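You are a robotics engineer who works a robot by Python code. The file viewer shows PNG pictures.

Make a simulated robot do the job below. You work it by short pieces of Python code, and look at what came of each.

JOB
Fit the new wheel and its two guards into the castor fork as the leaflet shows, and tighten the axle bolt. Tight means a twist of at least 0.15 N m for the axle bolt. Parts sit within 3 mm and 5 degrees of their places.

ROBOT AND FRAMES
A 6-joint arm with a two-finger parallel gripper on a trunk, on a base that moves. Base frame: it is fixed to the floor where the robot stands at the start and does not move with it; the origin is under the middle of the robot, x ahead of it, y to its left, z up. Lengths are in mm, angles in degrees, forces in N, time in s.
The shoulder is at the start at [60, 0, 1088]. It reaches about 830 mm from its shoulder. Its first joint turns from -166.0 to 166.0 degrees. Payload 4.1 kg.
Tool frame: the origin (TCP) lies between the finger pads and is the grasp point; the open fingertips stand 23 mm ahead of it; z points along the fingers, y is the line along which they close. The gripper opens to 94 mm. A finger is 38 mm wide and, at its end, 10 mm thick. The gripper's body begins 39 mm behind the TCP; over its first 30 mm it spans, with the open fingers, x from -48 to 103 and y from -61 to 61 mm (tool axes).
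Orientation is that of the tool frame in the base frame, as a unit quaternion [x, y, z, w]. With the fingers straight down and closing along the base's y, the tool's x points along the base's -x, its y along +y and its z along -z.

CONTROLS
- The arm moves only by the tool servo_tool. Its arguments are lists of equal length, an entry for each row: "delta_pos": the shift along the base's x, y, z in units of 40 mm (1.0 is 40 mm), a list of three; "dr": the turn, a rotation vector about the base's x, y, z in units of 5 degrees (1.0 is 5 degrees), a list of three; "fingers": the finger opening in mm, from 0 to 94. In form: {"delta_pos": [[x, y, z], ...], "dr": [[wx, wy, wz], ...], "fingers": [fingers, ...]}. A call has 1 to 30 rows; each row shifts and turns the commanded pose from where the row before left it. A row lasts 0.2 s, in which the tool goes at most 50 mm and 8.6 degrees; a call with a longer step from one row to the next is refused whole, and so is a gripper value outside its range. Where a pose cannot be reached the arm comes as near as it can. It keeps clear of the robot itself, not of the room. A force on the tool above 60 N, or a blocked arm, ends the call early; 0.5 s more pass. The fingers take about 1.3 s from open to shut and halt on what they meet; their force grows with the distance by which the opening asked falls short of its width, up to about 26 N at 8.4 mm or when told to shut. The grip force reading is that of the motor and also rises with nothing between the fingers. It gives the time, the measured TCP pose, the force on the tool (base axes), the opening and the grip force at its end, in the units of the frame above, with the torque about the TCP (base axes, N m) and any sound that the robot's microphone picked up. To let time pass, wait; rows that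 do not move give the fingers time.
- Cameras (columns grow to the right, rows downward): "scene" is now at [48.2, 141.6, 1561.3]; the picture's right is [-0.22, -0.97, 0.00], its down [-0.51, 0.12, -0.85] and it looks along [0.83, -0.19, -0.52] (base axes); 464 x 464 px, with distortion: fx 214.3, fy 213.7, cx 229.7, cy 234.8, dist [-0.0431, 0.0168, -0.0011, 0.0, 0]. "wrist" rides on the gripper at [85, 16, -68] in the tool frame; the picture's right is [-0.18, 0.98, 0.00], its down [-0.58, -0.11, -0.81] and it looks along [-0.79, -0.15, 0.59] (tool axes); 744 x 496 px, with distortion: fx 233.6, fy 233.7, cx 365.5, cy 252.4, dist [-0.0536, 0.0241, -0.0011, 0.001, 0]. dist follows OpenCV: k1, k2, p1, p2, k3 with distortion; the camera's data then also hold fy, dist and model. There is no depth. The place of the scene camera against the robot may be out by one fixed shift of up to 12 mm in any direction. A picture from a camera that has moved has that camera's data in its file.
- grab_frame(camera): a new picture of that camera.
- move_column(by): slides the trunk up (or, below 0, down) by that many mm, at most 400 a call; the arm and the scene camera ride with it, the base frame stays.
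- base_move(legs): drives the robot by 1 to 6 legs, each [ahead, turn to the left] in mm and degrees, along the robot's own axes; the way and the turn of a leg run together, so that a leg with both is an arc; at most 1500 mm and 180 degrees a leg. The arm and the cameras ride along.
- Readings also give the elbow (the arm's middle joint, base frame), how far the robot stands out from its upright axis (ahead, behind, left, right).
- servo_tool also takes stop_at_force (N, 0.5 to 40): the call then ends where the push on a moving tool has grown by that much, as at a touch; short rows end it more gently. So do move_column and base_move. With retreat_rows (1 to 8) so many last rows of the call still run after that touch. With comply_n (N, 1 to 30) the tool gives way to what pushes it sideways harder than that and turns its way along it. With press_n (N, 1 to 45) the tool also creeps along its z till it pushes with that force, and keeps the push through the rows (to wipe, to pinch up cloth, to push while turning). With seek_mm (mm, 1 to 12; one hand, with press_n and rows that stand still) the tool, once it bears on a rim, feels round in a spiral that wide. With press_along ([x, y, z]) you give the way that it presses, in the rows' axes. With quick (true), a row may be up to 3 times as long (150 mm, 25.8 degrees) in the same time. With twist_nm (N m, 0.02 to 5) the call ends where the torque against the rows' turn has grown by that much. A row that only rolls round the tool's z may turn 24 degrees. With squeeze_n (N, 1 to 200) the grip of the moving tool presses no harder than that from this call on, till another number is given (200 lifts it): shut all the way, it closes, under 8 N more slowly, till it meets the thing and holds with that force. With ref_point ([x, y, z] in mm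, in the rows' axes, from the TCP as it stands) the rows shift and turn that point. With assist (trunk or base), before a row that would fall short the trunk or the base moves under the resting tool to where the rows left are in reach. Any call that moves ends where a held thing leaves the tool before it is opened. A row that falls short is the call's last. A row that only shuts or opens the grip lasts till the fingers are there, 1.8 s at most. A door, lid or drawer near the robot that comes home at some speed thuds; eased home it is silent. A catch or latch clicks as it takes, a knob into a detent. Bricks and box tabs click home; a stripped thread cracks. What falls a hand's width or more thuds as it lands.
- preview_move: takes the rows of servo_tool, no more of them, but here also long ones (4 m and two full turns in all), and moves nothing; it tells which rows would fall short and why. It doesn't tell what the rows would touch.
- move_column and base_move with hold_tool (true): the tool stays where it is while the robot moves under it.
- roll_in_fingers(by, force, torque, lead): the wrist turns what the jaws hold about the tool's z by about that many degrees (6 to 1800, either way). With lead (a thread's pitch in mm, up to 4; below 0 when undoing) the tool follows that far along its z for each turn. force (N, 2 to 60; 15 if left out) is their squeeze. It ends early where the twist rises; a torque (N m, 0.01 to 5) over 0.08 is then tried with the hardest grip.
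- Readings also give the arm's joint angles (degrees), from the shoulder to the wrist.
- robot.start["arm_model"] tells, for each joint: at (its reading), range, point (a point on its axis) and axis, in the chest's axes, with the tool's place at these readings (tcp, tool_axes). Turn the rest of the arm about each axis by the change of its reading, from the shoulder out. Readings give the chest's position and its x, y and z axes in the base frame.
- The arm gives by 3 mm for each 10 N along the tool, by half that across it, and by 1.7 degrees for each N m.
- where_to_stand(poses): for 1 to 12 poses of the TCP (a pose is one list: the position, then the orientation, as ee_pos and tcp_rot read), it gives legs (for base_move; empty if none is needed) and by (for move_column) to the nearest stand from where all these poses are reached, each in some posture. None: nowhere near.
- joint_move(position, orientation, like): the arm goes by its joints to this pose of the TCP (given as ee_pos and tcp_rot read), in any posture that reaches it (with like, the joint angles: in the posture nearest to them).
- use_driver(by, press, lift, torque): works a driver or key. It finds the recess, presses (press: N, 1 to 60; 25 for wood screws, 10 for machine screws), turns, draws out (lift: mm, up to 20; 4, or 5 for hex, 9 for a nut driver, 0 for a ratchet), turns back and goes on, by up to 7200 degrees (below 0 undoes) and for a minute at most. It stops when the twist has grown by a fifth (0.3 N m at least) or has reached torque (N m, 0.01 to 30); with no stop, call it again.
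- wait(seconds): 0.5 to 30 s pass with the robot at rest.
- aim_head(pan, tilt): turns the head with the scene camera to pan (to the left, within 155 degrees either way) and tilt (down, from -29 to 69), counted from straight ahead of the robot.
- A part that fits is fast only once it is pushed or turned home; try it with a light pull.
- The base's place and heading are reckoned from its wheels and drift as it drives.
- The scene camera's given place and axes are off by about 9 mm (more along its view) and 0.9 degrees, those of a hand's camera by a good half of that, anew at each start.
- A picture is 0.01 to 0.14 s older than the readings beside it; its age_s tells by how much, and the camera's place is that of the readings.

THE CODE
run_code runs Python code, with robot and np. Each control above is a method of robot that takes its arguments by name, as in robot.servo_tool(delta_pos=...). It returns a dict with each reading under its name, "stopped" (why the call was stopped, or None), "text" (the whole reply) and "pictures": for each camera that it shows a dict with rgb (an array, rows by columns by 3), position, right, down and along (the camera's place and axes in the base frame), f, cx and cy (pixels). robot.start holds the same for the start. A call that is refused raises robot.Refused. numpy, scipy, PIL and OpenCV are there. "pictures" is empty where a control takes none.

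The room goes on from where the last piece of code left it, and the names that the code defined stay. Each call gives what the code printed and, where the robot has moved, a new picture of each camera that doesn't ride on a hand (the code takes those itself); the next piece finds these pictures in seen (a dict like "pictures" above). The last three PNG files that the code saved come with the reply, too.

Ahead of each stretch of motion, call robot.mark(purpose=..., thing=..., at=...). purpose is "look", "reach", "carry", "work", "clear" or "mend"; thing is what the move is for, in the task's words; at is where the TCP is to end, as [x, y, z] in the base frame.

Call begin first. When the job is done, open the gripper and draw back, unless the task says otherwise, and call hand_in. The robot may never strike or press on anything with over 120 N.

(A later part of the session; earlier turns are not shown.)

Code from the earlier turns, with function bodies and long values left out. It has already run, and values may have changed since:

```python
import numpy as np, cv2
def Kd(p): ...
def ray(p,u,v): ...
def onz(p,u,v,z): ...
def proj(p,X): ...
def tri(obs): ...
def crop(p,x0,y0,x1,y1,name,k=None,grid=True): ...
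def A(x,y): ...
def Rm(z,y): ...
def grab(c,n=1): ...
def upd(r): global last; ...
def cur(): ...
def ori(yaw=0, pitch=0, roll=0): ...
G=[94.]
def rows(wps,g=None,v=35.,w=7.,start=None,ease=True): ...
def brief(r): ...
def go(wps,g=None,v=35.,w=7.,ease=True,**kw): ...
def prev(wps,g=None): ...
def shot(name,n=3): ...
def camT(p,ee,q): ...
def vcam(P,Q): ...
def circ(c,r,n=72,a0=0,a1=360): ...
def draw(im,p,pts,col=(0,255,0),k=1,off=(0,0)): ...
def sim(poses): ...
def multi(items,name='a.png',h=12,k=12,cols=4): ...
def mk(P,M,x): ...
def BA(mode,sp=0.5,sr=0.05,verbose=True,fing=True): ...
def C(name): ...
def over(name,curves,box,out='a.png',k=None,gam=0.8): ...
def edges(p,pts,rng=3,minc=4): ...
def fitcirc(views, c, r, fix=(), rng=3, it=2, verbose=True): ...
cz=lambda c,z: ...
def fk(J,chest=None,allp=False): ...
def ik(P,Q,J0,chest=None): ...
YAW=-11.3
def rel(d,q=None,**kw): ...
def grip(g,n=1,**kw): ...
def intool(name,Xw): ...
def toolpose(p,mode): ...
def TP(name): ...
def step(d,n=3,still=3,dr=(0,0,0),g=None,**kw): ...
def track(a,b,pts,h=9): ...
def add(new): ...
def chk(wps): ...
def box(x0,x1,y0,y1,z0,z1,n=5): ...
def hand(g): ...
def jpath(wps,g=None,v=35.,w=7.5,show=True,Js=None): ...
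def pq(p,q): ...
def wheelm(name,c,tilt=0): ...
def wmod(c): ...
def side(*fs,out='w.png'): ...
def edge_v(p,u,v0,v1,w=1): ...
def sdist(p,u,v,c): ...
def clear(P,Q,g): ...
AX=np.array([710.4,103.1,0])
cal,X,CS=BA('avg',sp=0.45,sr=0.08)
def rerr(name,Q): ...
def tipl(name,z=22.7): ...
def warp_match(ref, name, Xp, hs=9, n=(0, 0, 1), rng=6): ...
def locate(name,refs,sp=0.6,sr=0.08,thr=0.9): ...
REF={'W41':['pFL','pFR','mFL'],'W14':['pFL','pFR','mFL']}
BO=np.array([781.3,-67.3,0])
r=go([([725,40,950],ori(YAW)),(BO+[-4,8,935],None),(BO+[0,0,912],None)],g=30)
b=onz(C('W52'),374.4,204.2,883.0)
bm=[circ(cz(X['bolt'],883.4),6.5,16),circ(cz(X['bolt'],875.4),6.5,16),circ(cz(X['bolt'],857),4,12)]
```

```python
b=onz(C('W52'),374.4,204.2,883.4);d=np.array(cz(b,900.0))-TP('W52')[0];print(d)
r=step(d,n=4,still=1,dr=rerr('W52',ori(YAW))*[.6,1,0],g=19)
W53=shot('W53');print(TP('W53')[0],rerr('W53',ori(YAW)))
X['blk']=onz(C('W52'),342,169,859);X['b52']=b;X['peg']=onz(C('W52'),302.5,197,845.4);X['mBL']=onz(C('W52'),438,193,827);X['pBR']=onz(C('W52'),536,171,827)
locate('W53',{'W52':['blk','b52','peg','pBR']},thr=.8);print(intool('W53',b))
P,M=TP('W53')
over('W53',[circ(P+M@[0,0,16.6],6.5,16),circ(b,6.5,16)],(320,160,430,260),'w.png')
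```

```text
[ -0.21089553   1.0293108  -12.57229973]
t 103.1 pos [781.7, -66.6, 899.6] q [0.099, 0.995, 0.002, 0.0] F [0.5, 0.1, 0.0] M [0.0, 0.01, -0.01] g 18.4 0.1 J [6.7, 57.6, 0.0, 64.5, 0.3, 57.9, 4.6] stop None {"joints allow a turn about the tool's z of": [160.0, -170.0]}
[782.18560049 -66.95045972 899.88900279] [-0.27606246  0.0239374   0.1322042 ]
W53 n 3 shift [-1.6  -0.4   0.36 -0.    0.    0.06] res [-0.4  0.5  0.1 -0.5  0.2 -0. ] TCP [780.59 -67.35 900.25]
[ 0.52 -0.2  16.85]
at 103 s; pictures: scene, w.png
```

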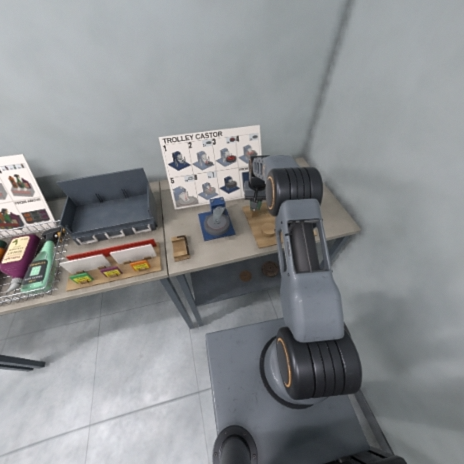

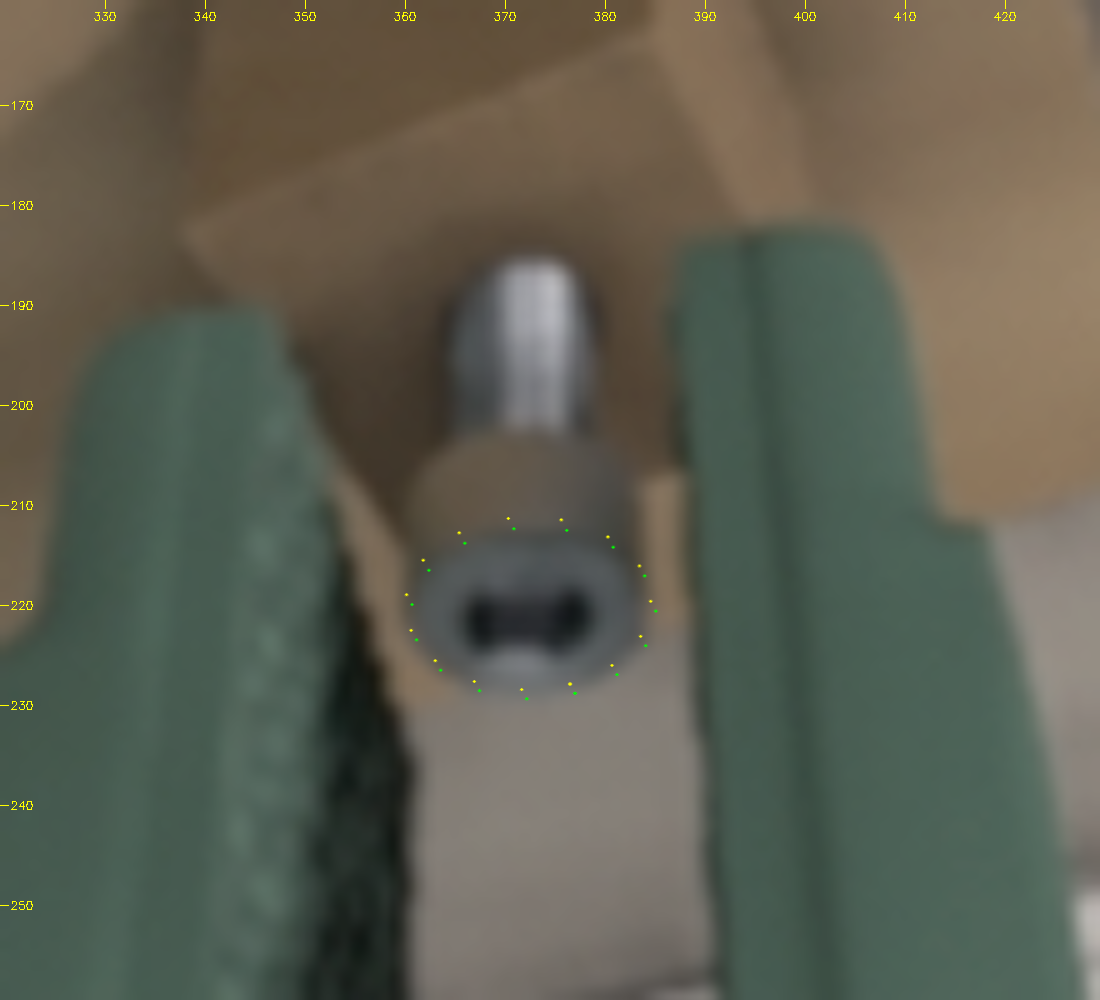

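```python
G[0]=0
r=upd(robot.servo_tool(delta_pos=[[0,0,0]]*2,dr=[[0,0,0]]*2,fingers=[14,0]));brief(r)
W54=shot('W54')
robot.mark(purpose='carry',thing='axle bolt',at=[710.5,103,942])
r=step([0,0,46],n=9,still=0,stop_at_force=8)
W55=shot('W55');print(TP('W55')[0],rerr('W55',ori(YAW)))
def boltm(name,L=48,dx=0,dy=0):
    P,M=TP(name);f=lambda r_,z,n:P+circ([dx*(z-20)/(L+4.8),dy*(z-20)/(L+4.8),z],r_,n)@M.T
    return [f(6.5,16.8,16),f(6.5,24.8,16),f(4,24.8+L-1,14),f(3,24.8+L,12)]
over('W54',boltm('W54'),(340,140,410,240),'a.png',k=9);over('W55',boltm('W55'),(340,140,410,240),'b.png',k=9);side('a.png','b.png')
```

```text
t 104.2 pos [781.7, -66.5, 899.8] q [0.098, 0.995, 0.002, 0.0] F [0.4, -0.3, -0.4] M [0.01, 0.04, 0.01] g 12.0 25.4 J [6.6, 57.6, 0.0, 64.5, 0.3, 57.9, 4.6] stop None {'mean force': [-0.26, 0.07, 0.14], "joints allow a turn about the tool's z of": [160.0, -170.0]}
t 106.5 pos [781.6, -67.9, 945.0] q [0.098, 0.995, 0.002, 0.0] F [-0.1, 0.2, -1.2] M [-0.01, -0.04, 0.01] g 12.0 25.9 J [6.7, 53.2, 0.0, 64.4, 0.3, 62.4, 4.6] stop None {"joints allow a turn about the tool's z of": [160.0, -170.0]}
[780.79216961 -67.61115213 945.34635354] [-0.34824042 -0.07983502  0.06655675]
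at 107 s; pictures: scene, w.png
```

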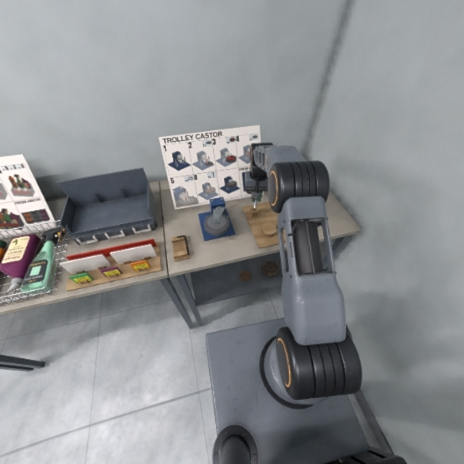

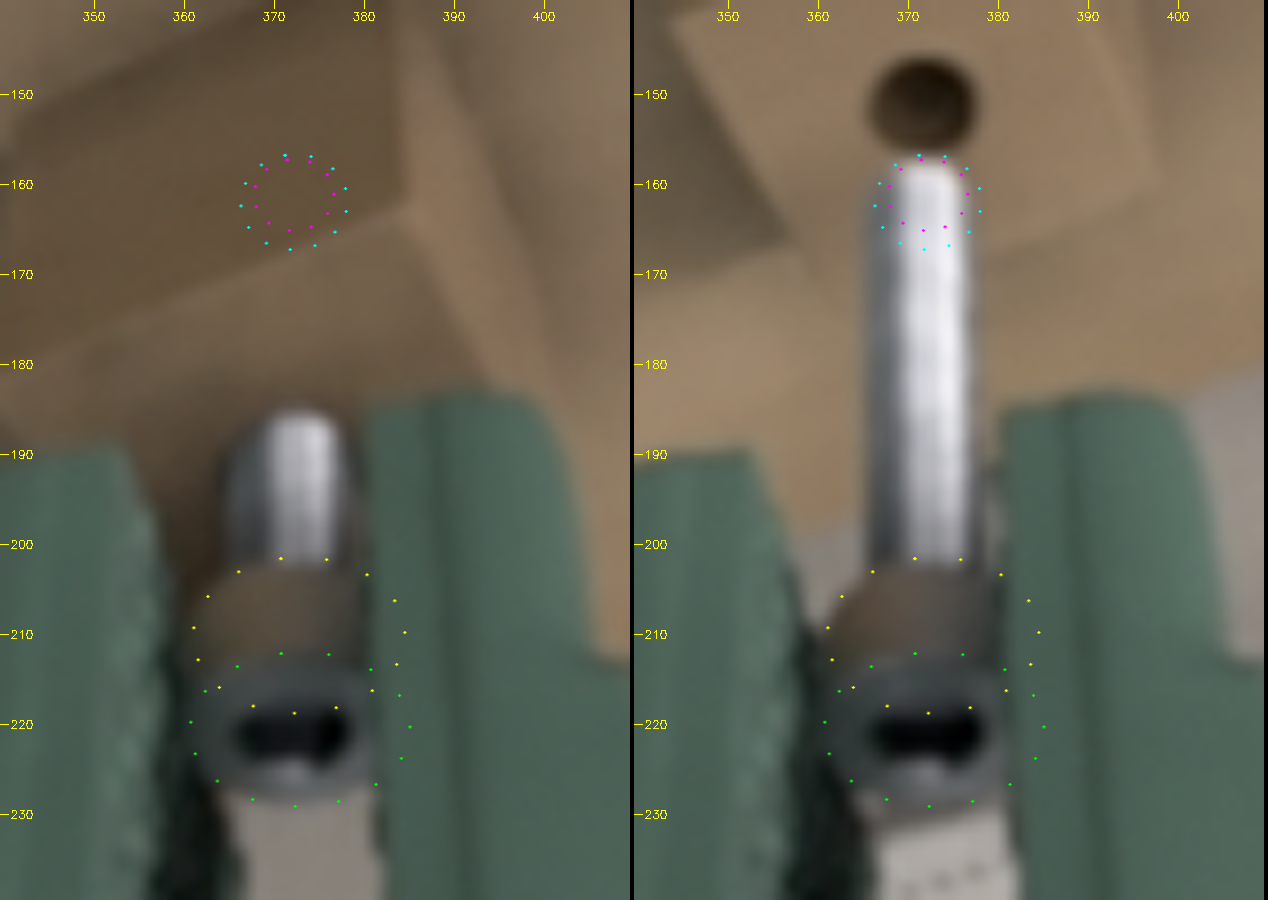

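```python
r=go([([765,-35,988],ori(YAW)),([722,75,1000],None),([710.5,103.8,994],None),([710.5,103.8,985],None)],v=28)
W56=shot('W56');REF={'W51':['pFL','pFR','mFL','postTL'],'W14':['pFL','pFR','mFL']};locate('W56',REF);print(rerr('W56',ori(YAW)))
P,M=TP('W56');print(P+M@[0,-0.55,72.5])
g56=fitcirc({'W56':[(30,160),(180,310)]},cz(AX,901),35.75,rng=2.5,fix=(2,));print(intool('W56',g56))
over('W56',boltm('W56',47.7,0,-.55)[2:]+[circ([710.9,103.07,907.8],4.1,14),circ(cz(AX,906.1),15,24)],(335,125,410,195),'a.png')
```

```text
t 109.0 pos [708.7, 104.4, 986.5] q [0.099, 0.995, 0.001, 0.001] F [0.6, -0.5, -0.4] M [0.03, 0.0, -0.02] g 12.0 26.0 J [-11.5, 37.6, 0.0, 84.9, 0.1, 57.3, 22.9] stop None {"joints allow a turn about the tool's z of": [150.0, -190.0]}
W56 n 6 shift [ 1.48 -0.43 -1.4  -0.04 -0.03  0.08] res [-0.3 -0.   0.5 -0.1 -0.1  0.1 -0.2  0.   0.5 -0.  -0.1 -0. ] TCP [710.1  104.43 985.18]
[-0.19356116  0.02800687  0.0637205 ]
[710.02791255 104.13825093 912.68212343]
[710.47 102.91 901.    35.59] n 52 med 0.08
[-0.68 -1.71 84.18]
at 109 s; pictures: scene, w.png, a.png
```

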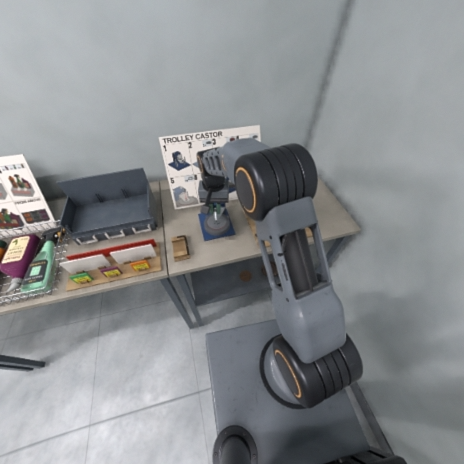

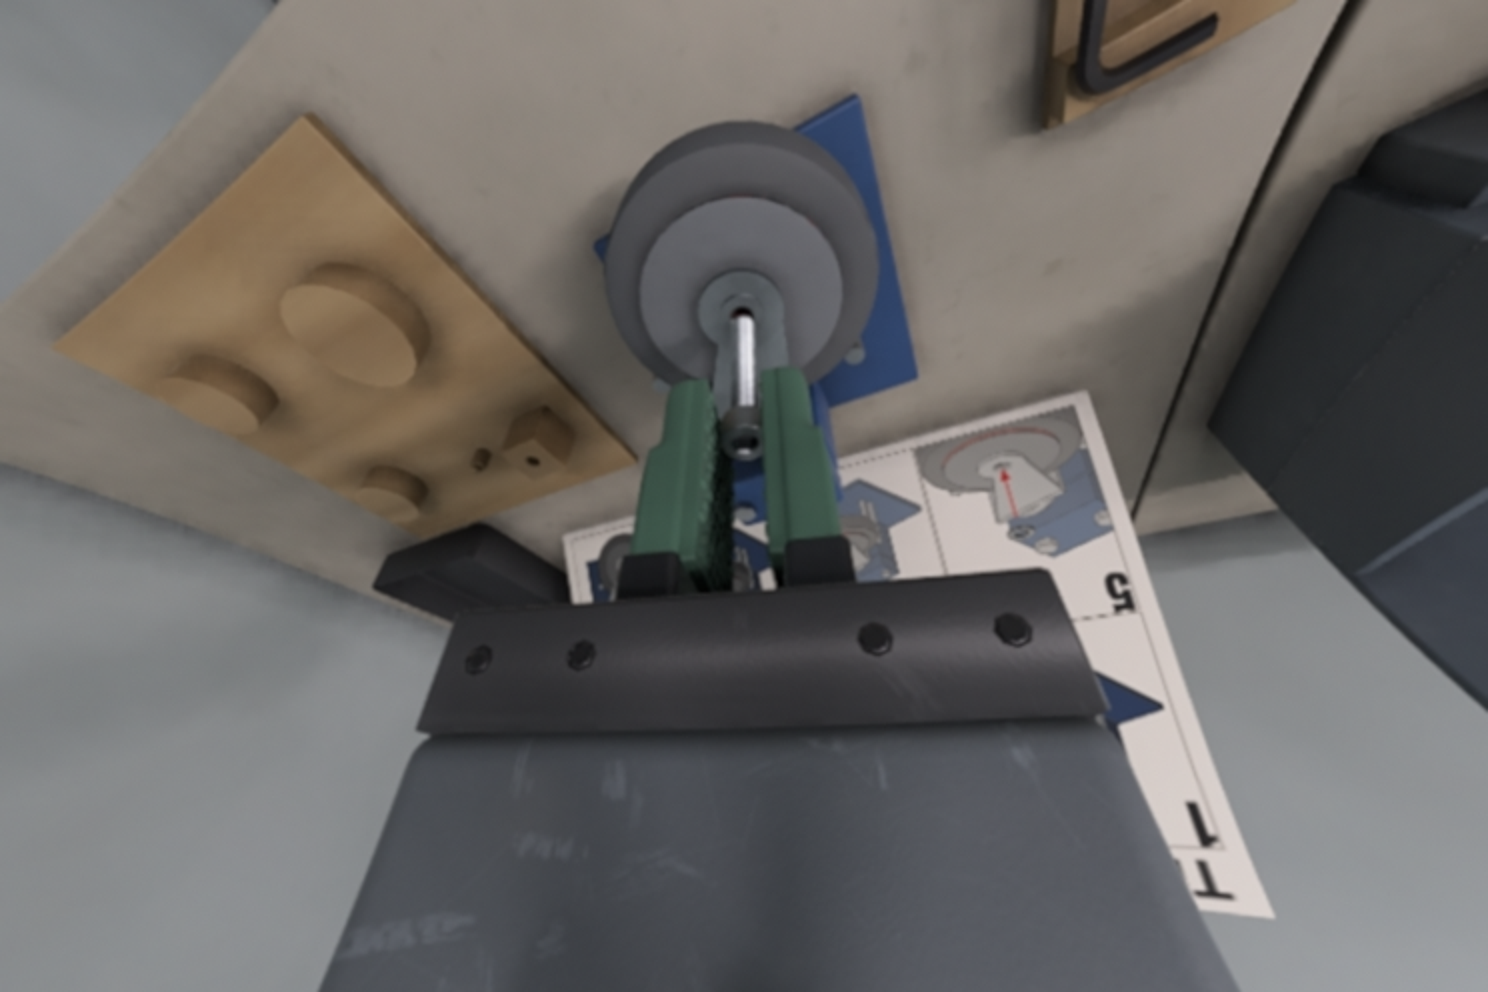

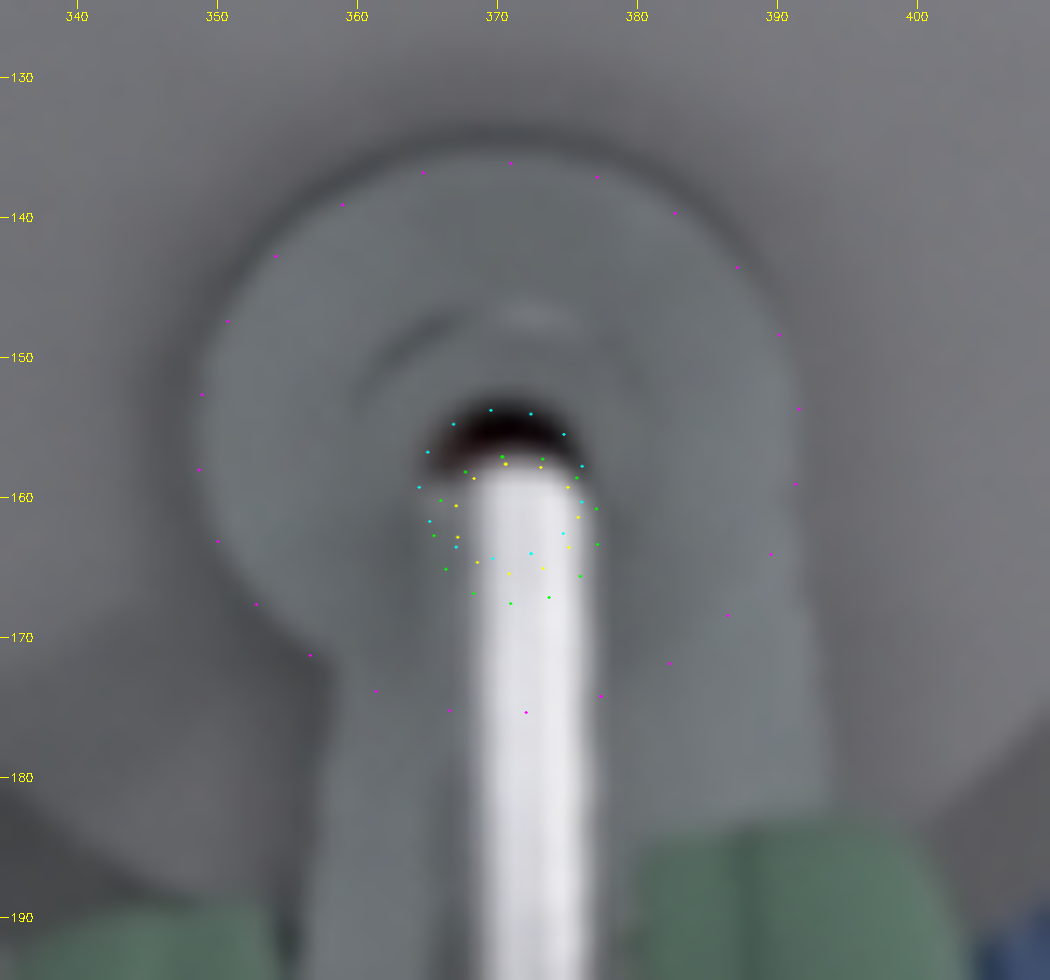

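```python
def tiperr(nm,out='w.png',L=47.7):
    locate(nm,REF);P,M=TP(nm)
    g_=fitcirc({nm:[(30,160),(180,310)]},cz(AX,901),35.75,rng=2.5,fix=(2,))
    c_=fitcirc({nm:[(70,270)]},cz(AX,906.1),15,rng=1.5,fix=(2,))
    tip=P+M@[0,-0.55,24.8+L];print('tip',tip.round(2),'rot',rerr(nm,ori(YAW)).round(2))
    over(nm,boltm(nm,L,0,-.55)[2:3]+[circ([710.9,103.07,907.8],4.1,14),circ(cz(AX,906.1),15,24)],(335,130,410,215),out)
    return tip
r=step([0.3,-1.4,-3.7],n=3,still=1)
W57=shot('W57');tip=tiperr('W57')
```

```text
t 110.0 pos [710.6, 101.3, 982.4] q [0.099, 0.995, 0.001, 0.001] F [0.1, -0.4, -0.4] M [0.0, -0.01, 0.01] g 11.9 26.4 J [-11.3, 38.0, 0.0, 85.0, 0.1, 56.9, 22.7] stop None {"joints allow a turn about the tool's z of": [150.0, -190.0]}
W57 n 6 shift [-0.02  1.04 -0.77 -0.01  0.05  0.07] res [-0.2 -0.1  0.7 -0.3 -0.2  0.2 -0.1  0.1  0.8 -0.2 -0.2  0.1] TCP [710.72 102.36 981.5 ]
[710.32 102.71 901.    35.58] n 52 med 0.09
[709.68 103.01 906.1   14.82] n 40 med 0.07
tip [710.63 102.12 909.  ] rot [-0.24  0.01  0.08]
at 110 s; pictures: scene, w.png
```

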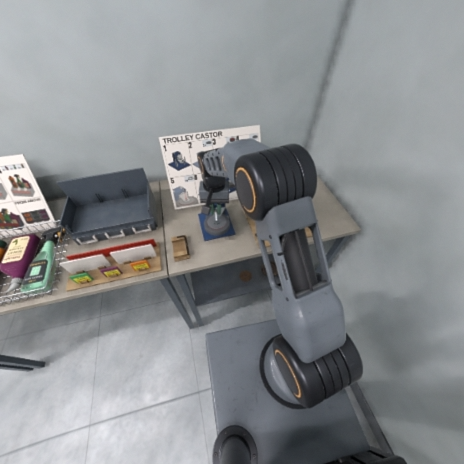

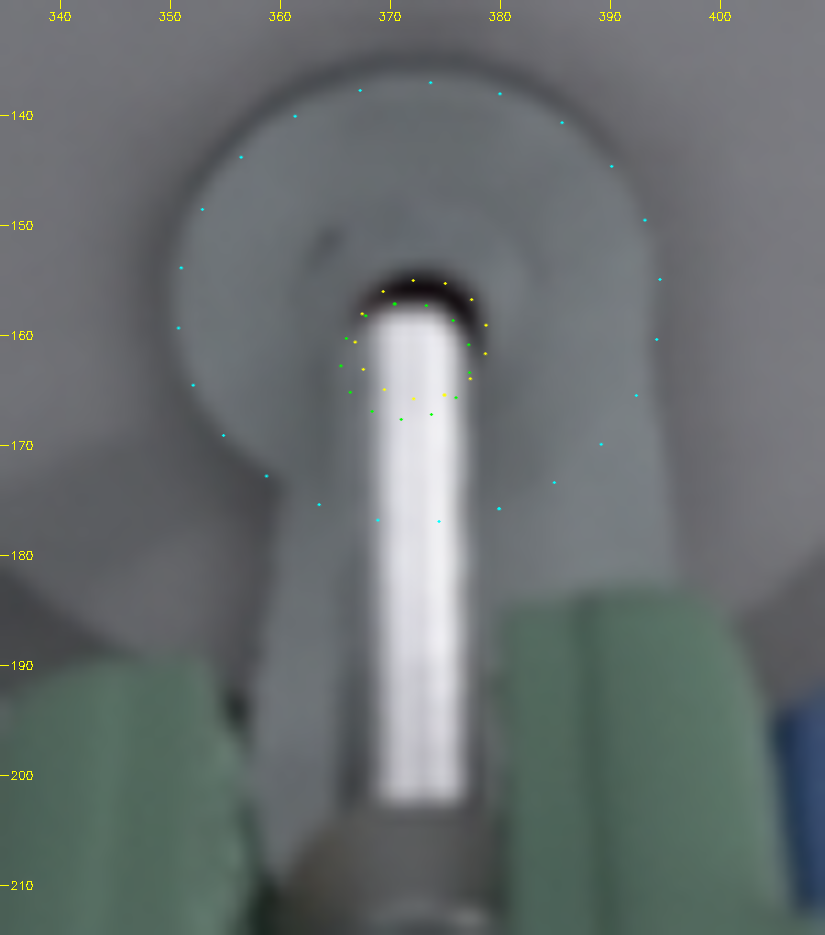

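```python
r=step([-0.45,0.7,-0.6],n=1,still=2)
W58=shot('W58');tip=tiperr('W58','a.png')
if abs(tip[1]-103)<0.55:
    r=step([0,0,-9],n=8,still=3,stop_at_force=4)
    W59=shot('W59');tip=tiperr('W59','b.png');side('a.png','b.png')
```

```text
t 110.7 pos [709.8, 103.6, 981.6] q [0.099, 0.995, 0.001, 0.001] F [0.5, 0.1, 0.0] M [0.02, 0.01, -0.02] g 11.9 26.7 J [-11.4, 37.9, 0.0, 85.2, 0.1, 56.8, 22.9] stop None {'mean force': [0.39, 0.7, -0.67], "joints allow a turn about the tool's z of": [150.0, -190.0]}
W58 n 6 shift [ 0.19  0.35 -0.98  0.    0.03 -0.04] res [-0.2  0.1  0.6 -0.4 -0.2  0.1 -0.1  0.1  0.6 -0.2 -0.1  0. ] TCP [709.71 103.49 981.28]
[710.4  102.75 901.    35.66] n 51 med 0.07
[709.73 103.12 906.1   14.85] n 40 med 0.08
tip [709.7  103.21 908.78] rot [-0.2   0.08  0.04]
t 113.1 pos [711.1, 102.9, 973.7] q [0.099, 0.995, 0.001, 0.001] F [-0.4, 0.2, 0.4] M [-0.02, -0.01, 0.03] g 11.9 26.2 J [-11.4, 38.7, 0.0, 85.5, 0.1, 55.7, 22.8] stop None {'mean force': [-0.27, -0.09, -0.39], "joints allow a turn about the tool's z of": [150.0, -190.0]}
W59 n 6 shift [-0.18  0.12 -0.99 -0.03  0.06  0.04] res [-0.2  0.   0.6 -0.4 -0.2  0.2 -0.1  0.1  0.7 -0.3 -0.2  0.1] TCP [710.25 103.3  971.97]
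[710.39 102.89 901.    35.52] n 49 med 0.09
[709.8  103.28 906.1   14.84] n 40 med 0.08
tip [710.1  102.97 899.47] rot [-0.16 -0.04  0.13]
at 113 s; pictures: scene, w.png
```

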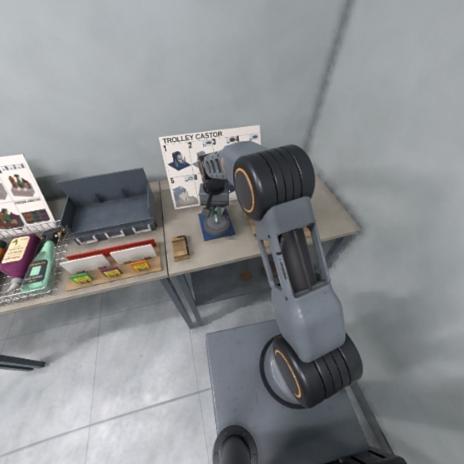

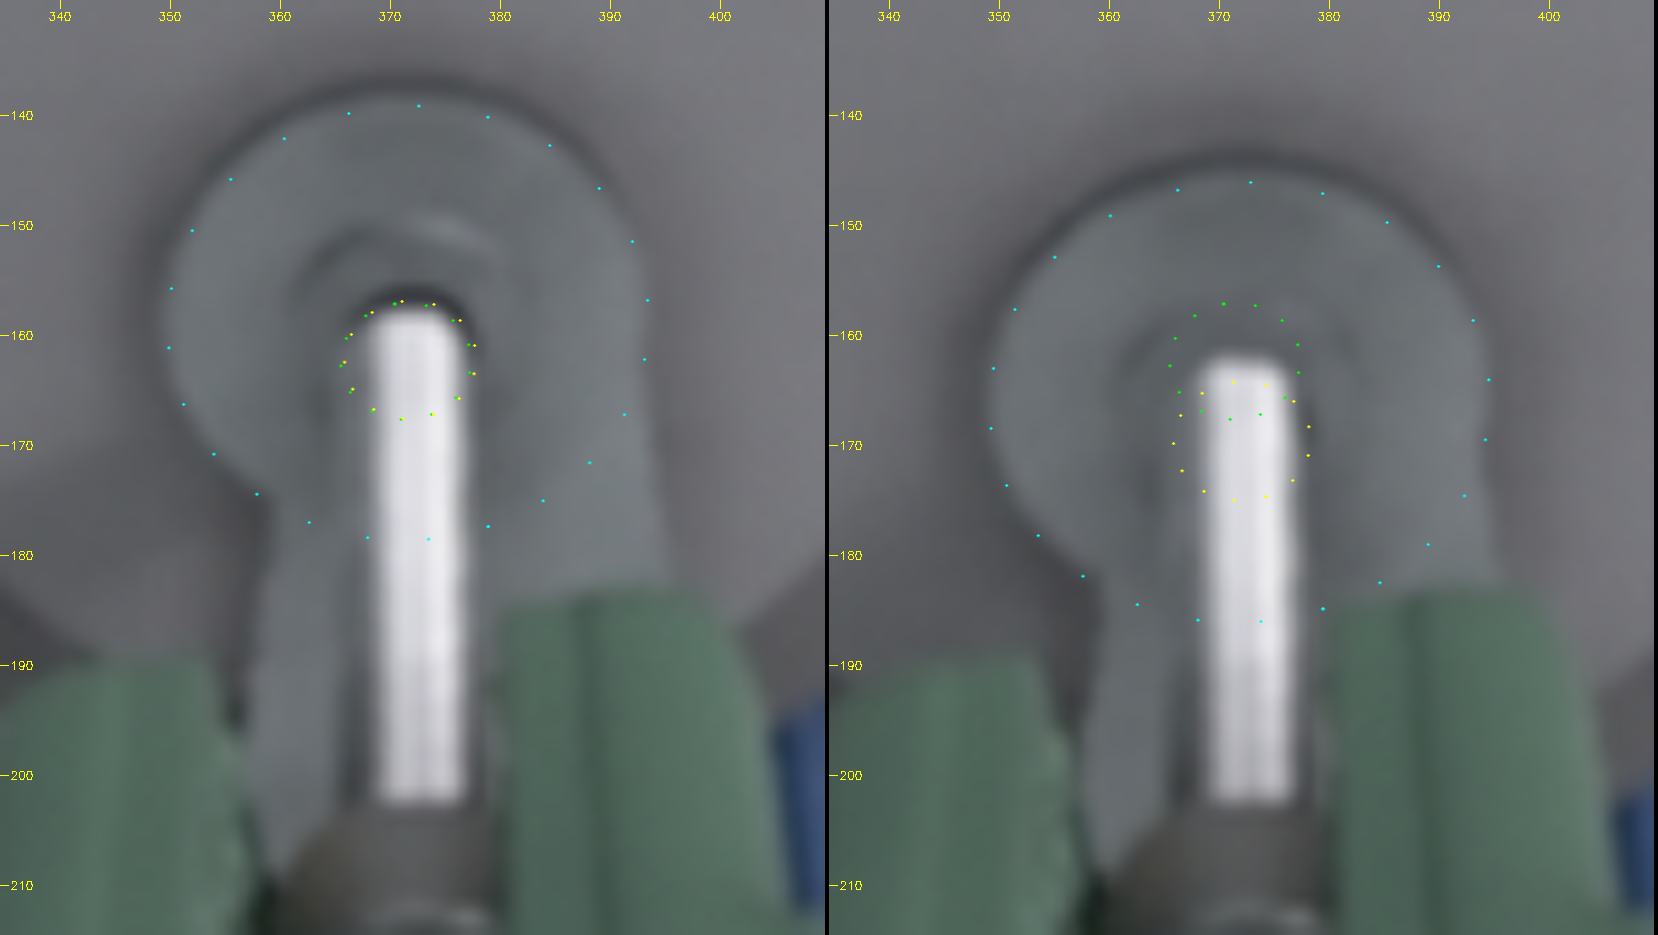

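```python
ds=[-1.2]*3+[-3]*6+[-1.2]*12
r=upd(robot.servo_tool(delta_pos=[[0,0,z/40] for z in ds]+[[0,0,0]]*3,dr=[[0,0,0]]*(len(ds)+3),fingers=[0]*(len(ds)+3),stop_at_force=4.5));brief(r)
W60=shot('W60');tip=tiperr('W60')
over('W60',boltm('W60')[:2]+[circ(cz(AX,907.8),8,20),circ(cz(AX,906.1),15,24)],(330,150,420,240),'w.png')
```

```text
t 118.1 pos [710.6, 104.1, 936.0] q [0.099, 0.995, 0.002, 0.002] F [-0.5, 0.8, 0.2] M [0.02, -0.04, 0.05] g 11.9 26.4 J [-11.4, 42.2, 0.0, 86.4, 0.2, 51.3, 22.8] stop None {'mean force': [0.76, -0.1, 0.74], "joints allow a turn about the tool's z of": [150.0, -190.0]}
W60 n 6 shift [ 0.42 -0.27  0.14 -0.08  0.03 -0.05] res [-0.2 -0.   1.  -0.2 -0.2  0.  -0.2  0.1  0.9  0.3 -0.1 -0.1] TCP [710.43 103.39 936.61]
[709.83 102.7  901.    35.59] n 48 med 0.1
[710.1  102.73 906.1   14.9 ] n 30 med 0.48
tip [710.42 103.02 864.11] rot [-0.13  0.07  0.11]
at 118 s; pictures: scene, w.png
```

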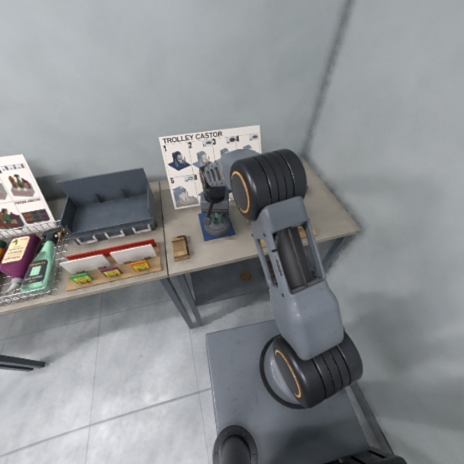

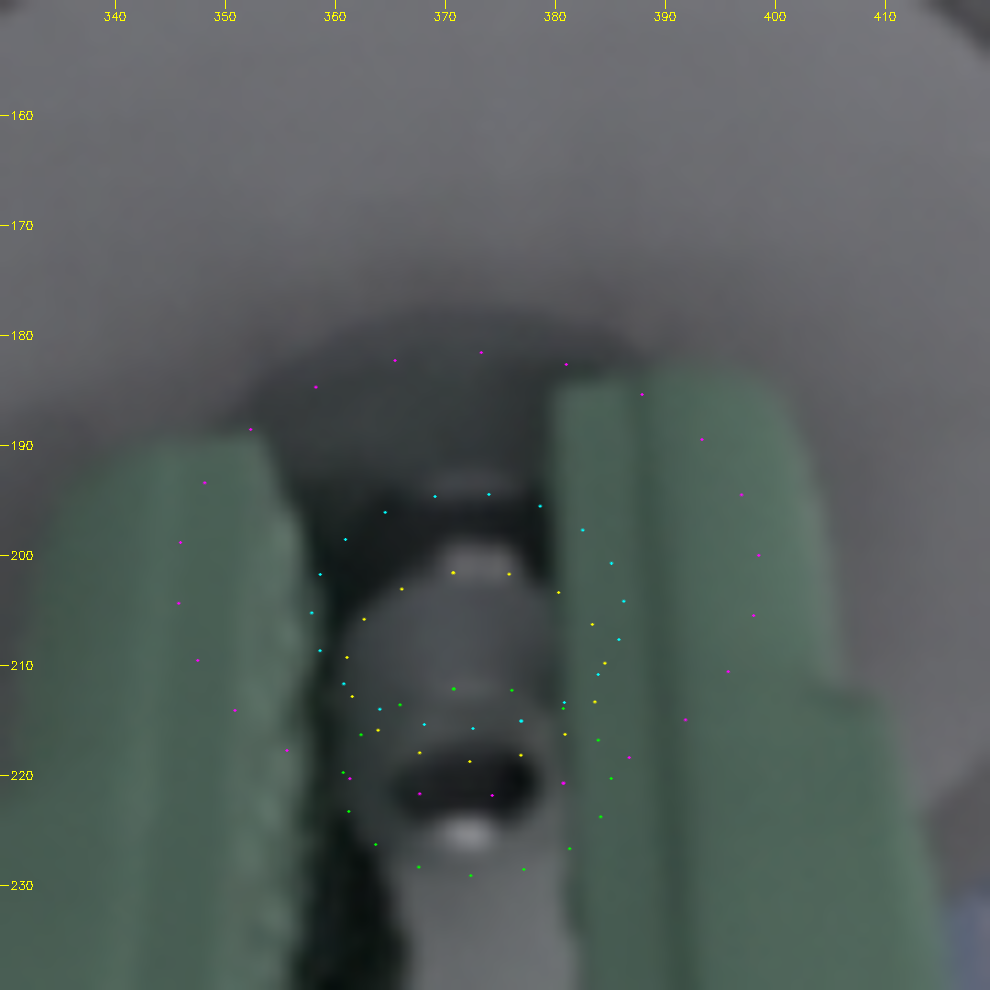

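```python
robot.mark(purpose='work',thing='axle bolt',at=[710.4,103.2,932.6])
r=step([0,0,-0.7],n=1,still=4)
```

```text
t 119.2 pos [710.6, 104.1, 936.0] q [0.099, 0.995, 0.002, 0.002] F [-0.1, -0.5, 2.5] M [-0.02, -0.01, -0.01] g 11.9 26.1 J [-11.4, 42.2, 0.0, 86.3, 0.2, 51.3, 22.8] stop None {'mean force': [0.16, -0.39, 2.56], "joints allow a turn about the tool's z of": [150.0, -190.0]}
at 119 s; pictures: scene
```

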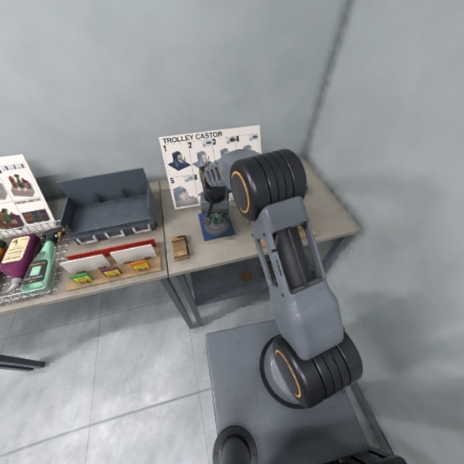

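```python
r=upd(robot.roll_in_fingers(by=720,force=15,torque=0.25,lead=1.25));print(r['text']);G[0]=r['grip_width']
W61=shot('W61');locate('W61',REF);print(rerr('W61',ori(YAW)))
hm=lambda z:[circ(cz(AX,z+8),6.5,16),circ(cz(AX,z),6.5,16),circ(cz(AX,907.8),8,20),circ(cz(AX,906.1),15,24)]
over('W61',hm(909.3),(330,160,420,250),'a.png',gam=.6)
```

```text
time_s: 150.6
ee_pos: [709.4, 103.8, 933.9]
tcp_rot: [0.107, 0.994, 0.0, 0.005]
ft_force: [-0.1, 0.0, -0.5]
mean force: [-0.17, -0.05, 0.08]
moment: [0.01, 0.0, 0.0]
grip_width: 19.9
gripper_force: 0.0
joint angles: [-11.6, 42.2, 0.0, 86.9, -0.3, 50.3, 24.1]
elbow: [429.5, 48.7, 1293.8]
trunk travel left (down, up): [-518.0, 72.0]
robot x, y, heading: [140.0, -3.2, -0.0]
stands out: [622.0, 255.0, 276.0, 268.0]
chest position: [137.7, -1.9, 1088.2]
chest axes: [[1.0, 0.0023, 0.0], [-0.0023, 1.0, -0.0001], [0.0, 0.0001, 1.0]]
head pan, tilt: [-10.1, 52.0]
fingers rolled: 720.0
strokes: 6
W61 n 6 shift [ 0.56 -0.22 -0.21 -0.07  0.05 -0.05] res [-0.2  0.   1.  -0.2 -0.2  0.1 -0.2  0.2  0.9 -0.2 -0.2 -0. ] TCP [709.66 103.55 933.59]
[0.03776551 0.45927815 0.95364016]
at 151 s; pictures: scene, w.png, a.png
```

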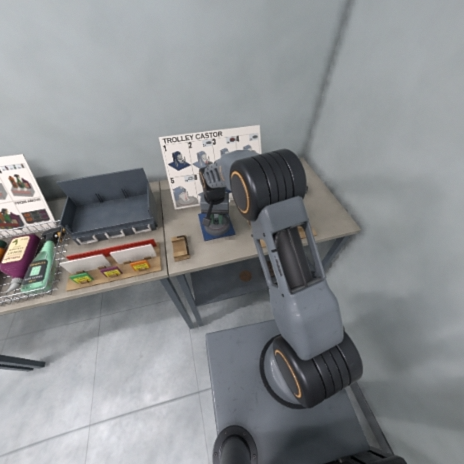

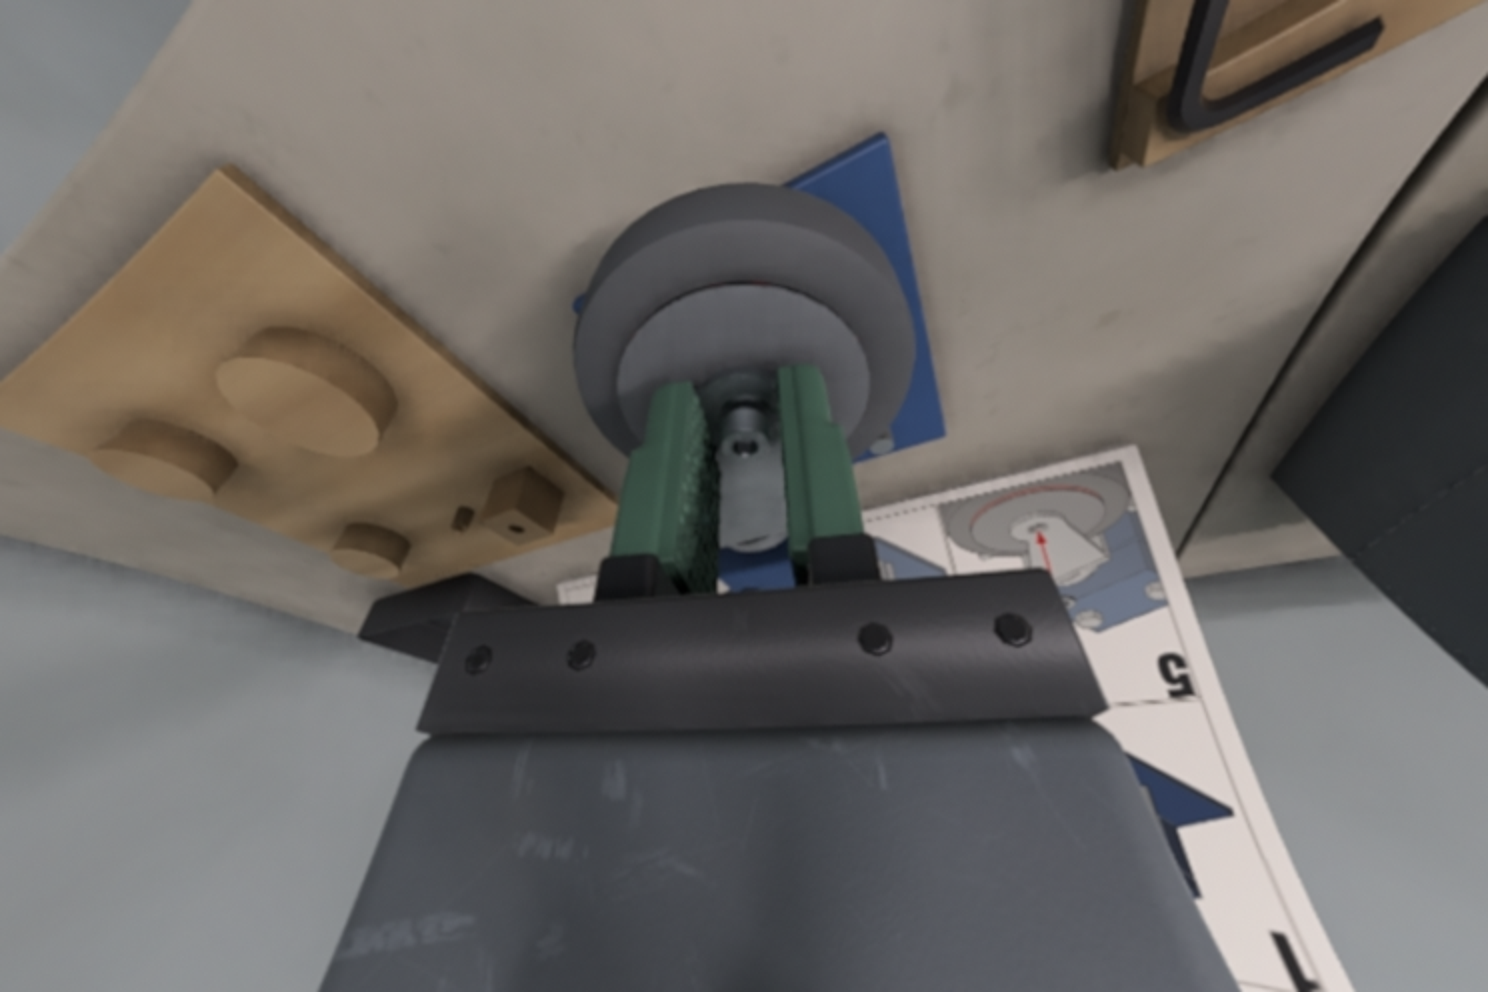

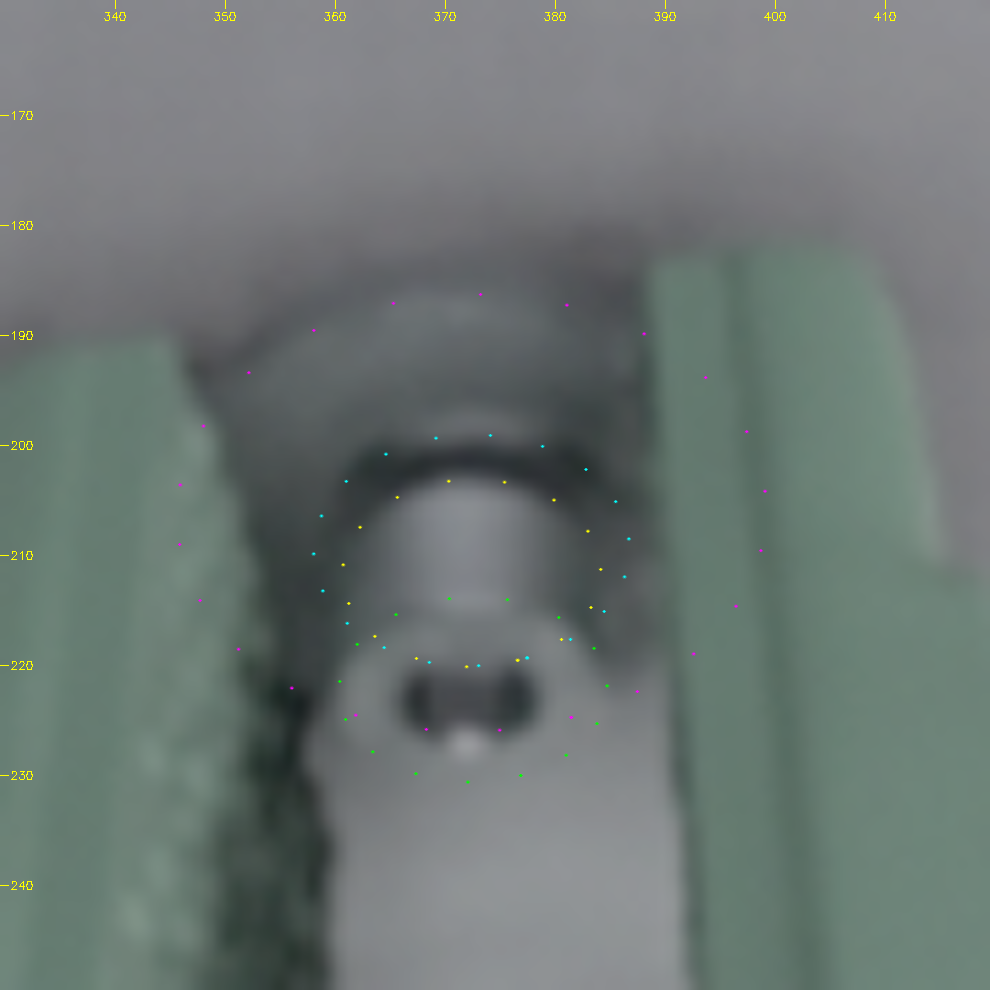

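```python
r=step([0.5,-0.1,0.3],n=1,still=0,dr=[0,0.35,0])
r=upd(robot.roll_in_fingers(by=900,force=15,torque=0.25,lead=1.25));print(r['text']);G[0]=r['grip_width']
W62=shot('W62');locate('W62',REF);print(rerr('W62',ori(YAW)))
over('W62',hm(907.8),(330,160,420,250),'a.png',gam=.6)
```

```text
t 151.1 pos [710.2, 104.4, 935.0] q [0.107, 0.994, 0.0, -0.001] F [0.3, -0.5, 0.2] M [0.01, 0.05, -0.01] g 19.9 0.0 J [-11.5, 42.4, 0.0, 86.4, 0.0, 51.1, 23.9] stop None {"joints allow a turn about the tool's z of": [140.0, -190.0]}
time_s: 196.5
ee_pos: [710.2, 104.3, 931.3]
tcp_rot: [0.109, 0.994, 0.001, 0.003]
ft_force: [0.4, -1.4, 0.1]
mean force: [0.14, -0.4, -0.17]
moment: [-0.01, -0.02, -0.02]
grip_width: 20.9
gripper_force: 0.0
joint angles: [-11.5, 42.6, 0.0, 86.8, -0.1, 50.3, 24.2]
elbow: [430.4, 48.0, 1293.2]
trunk travel left (down, up): [-518.0, 72.0]
robot x, y, heading: [140.0, -3.2, -0.0]
stands out: [622.0, 255.0, 276.0, 268.0]
chest position: [137.7, -2.0, 1088.2]
chest axes: [[1.0, 0.0023, 0.0], [-0.0023, 1.0, -0.0001], [0.0, 0.0001, 1.0]]
head pan, tilt: [-10.1, 52.0]
fingers rolled: 860.0
strokes: 8
stopped: it turns too hard, or the strokes slip, at about 0.12 N m
W62 n 6 shift [-0.45 -0.85 -0.35 -0.09  0.08 -0.08] res [-0.2 -0.   1.4 -0.3 -0.2  0.1 -0.2  0.1  0.6  0.  -0.2 -0.1] TCP [709.75 103.73 931.16]
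[0.0108732  0.32789341 1.27720066]
at 197 s; pictures: scene, w.png, a.png
```

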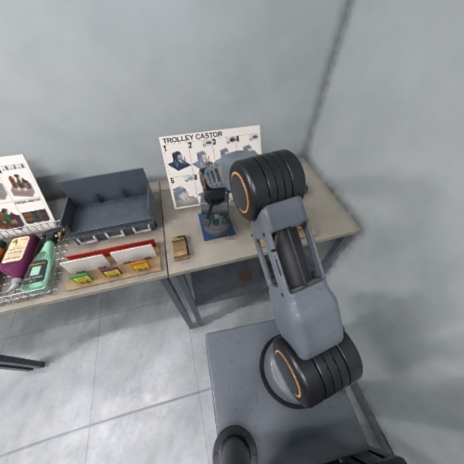

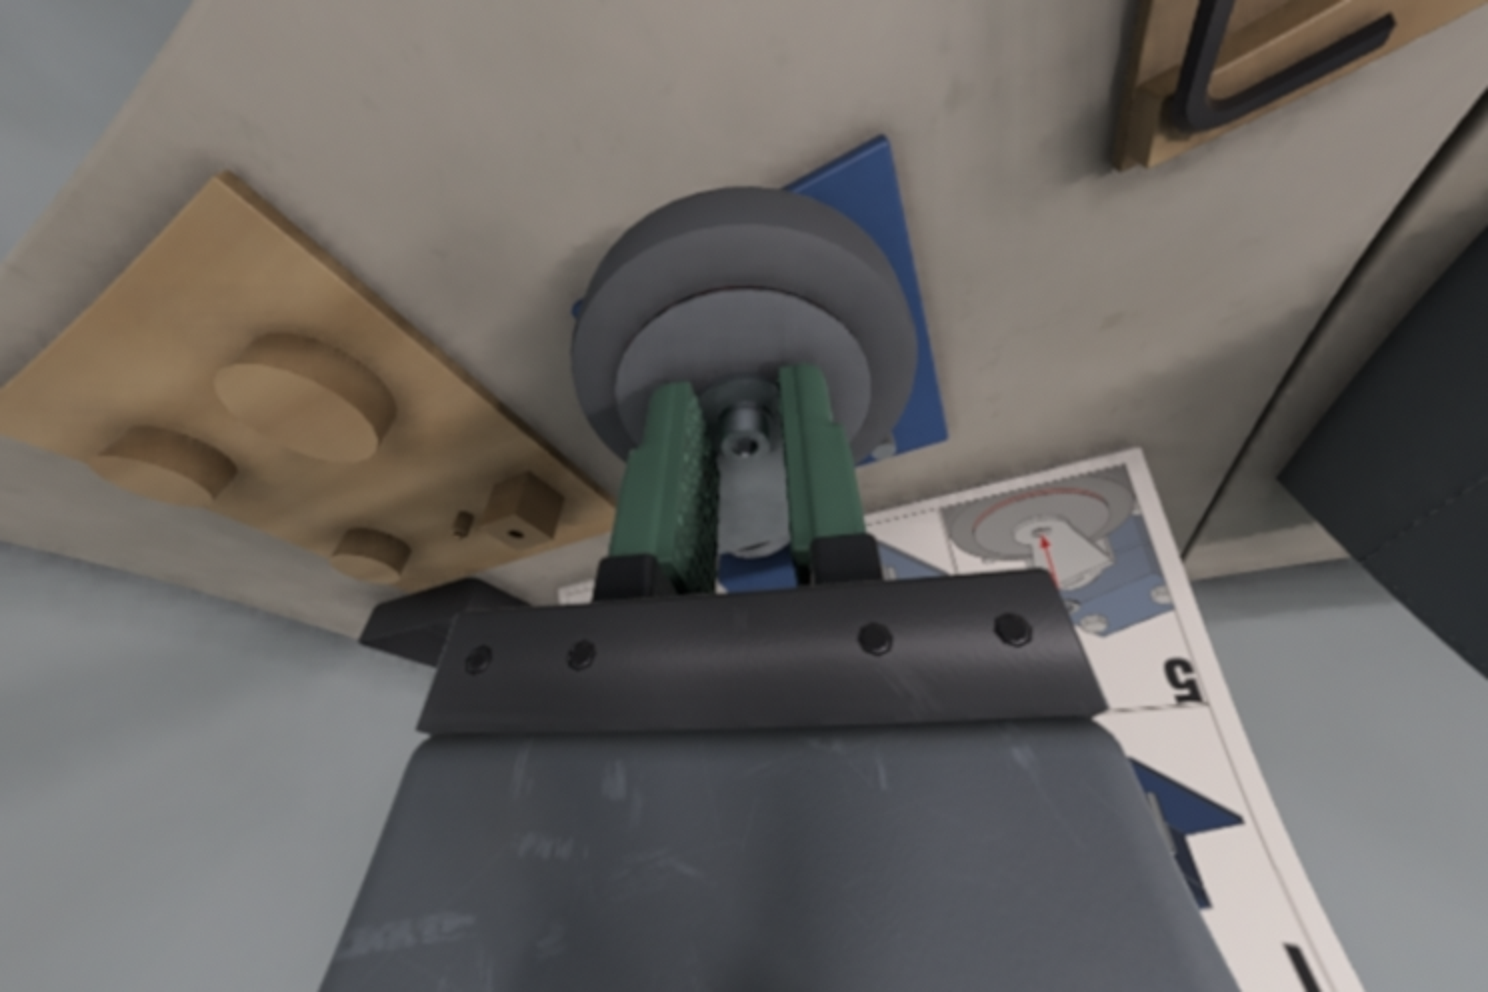

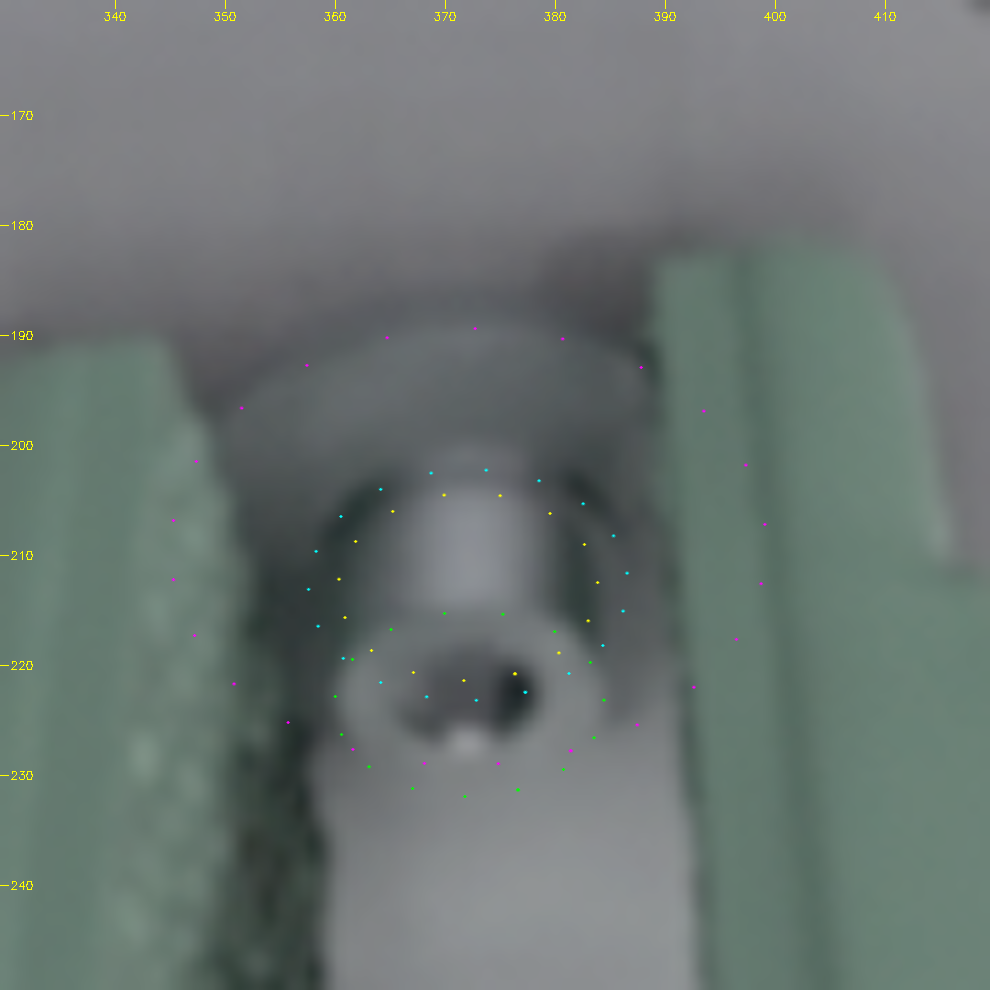

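```python
G[0]=0
r=upd(robot.servo_tool(delta_pos=[[0.5/40,-0.3/40,0.8/40],[0,0,0],[0,0,0]],dr=[[0,0,0]]*3,fingers=[18,0,0],squeeze_n=200));brief(r)
r=upd(robot.servo_tool(delta_pos=[[0,0,0]]*10,dr=[[0,0,-0.6]]*10,fingers=[0]*10,twist_nm=0.25));brief(r)
ms=[r['moment']]
for i in range(3): r=upd(robot.wait(seconds=0.5));ms.append(r['moment'])
print(ms,r['mean force'])
```

```text
t 197.7 pos [709.6, 104.9, 932.6] q [0.104, 0.995, 0.0, 0.004] F [0.6, 2.7, 0.7] M [0.02, 0.0, 0.02] g 11.8 25.8 J [-11.4, 42.4, 0.0, 86.8, 0.0, 50.3, 23.6] stop None {'mean force': [0.04, 2.0, -0.27], "joints allow a turn about the tool's z of": [150.0, -190.0]}
t 200.8 pos [709.8, 104.5, 932.6] q [0.358, 0.934, 0.002, 0.001] F [-0.1, 0.7, 0.6] M [0.01, 0.01, 0.01] g 12.0 26.2 J [-11.4, 42.6, 0.0, 86.6, 0.1, 50.7, 53.4] stop None {"joints allow a turn about the tool's z of": [110.0, -220.0]}
[[0.01, 0.01, 0.01], [0.02, 0.0, -0.02], [0.0, 0.03, 0.02], [-0.06, 0.01, -0.01]] [-0.23, -0.45, 0.01]
at 202 s; pictures: scene
```

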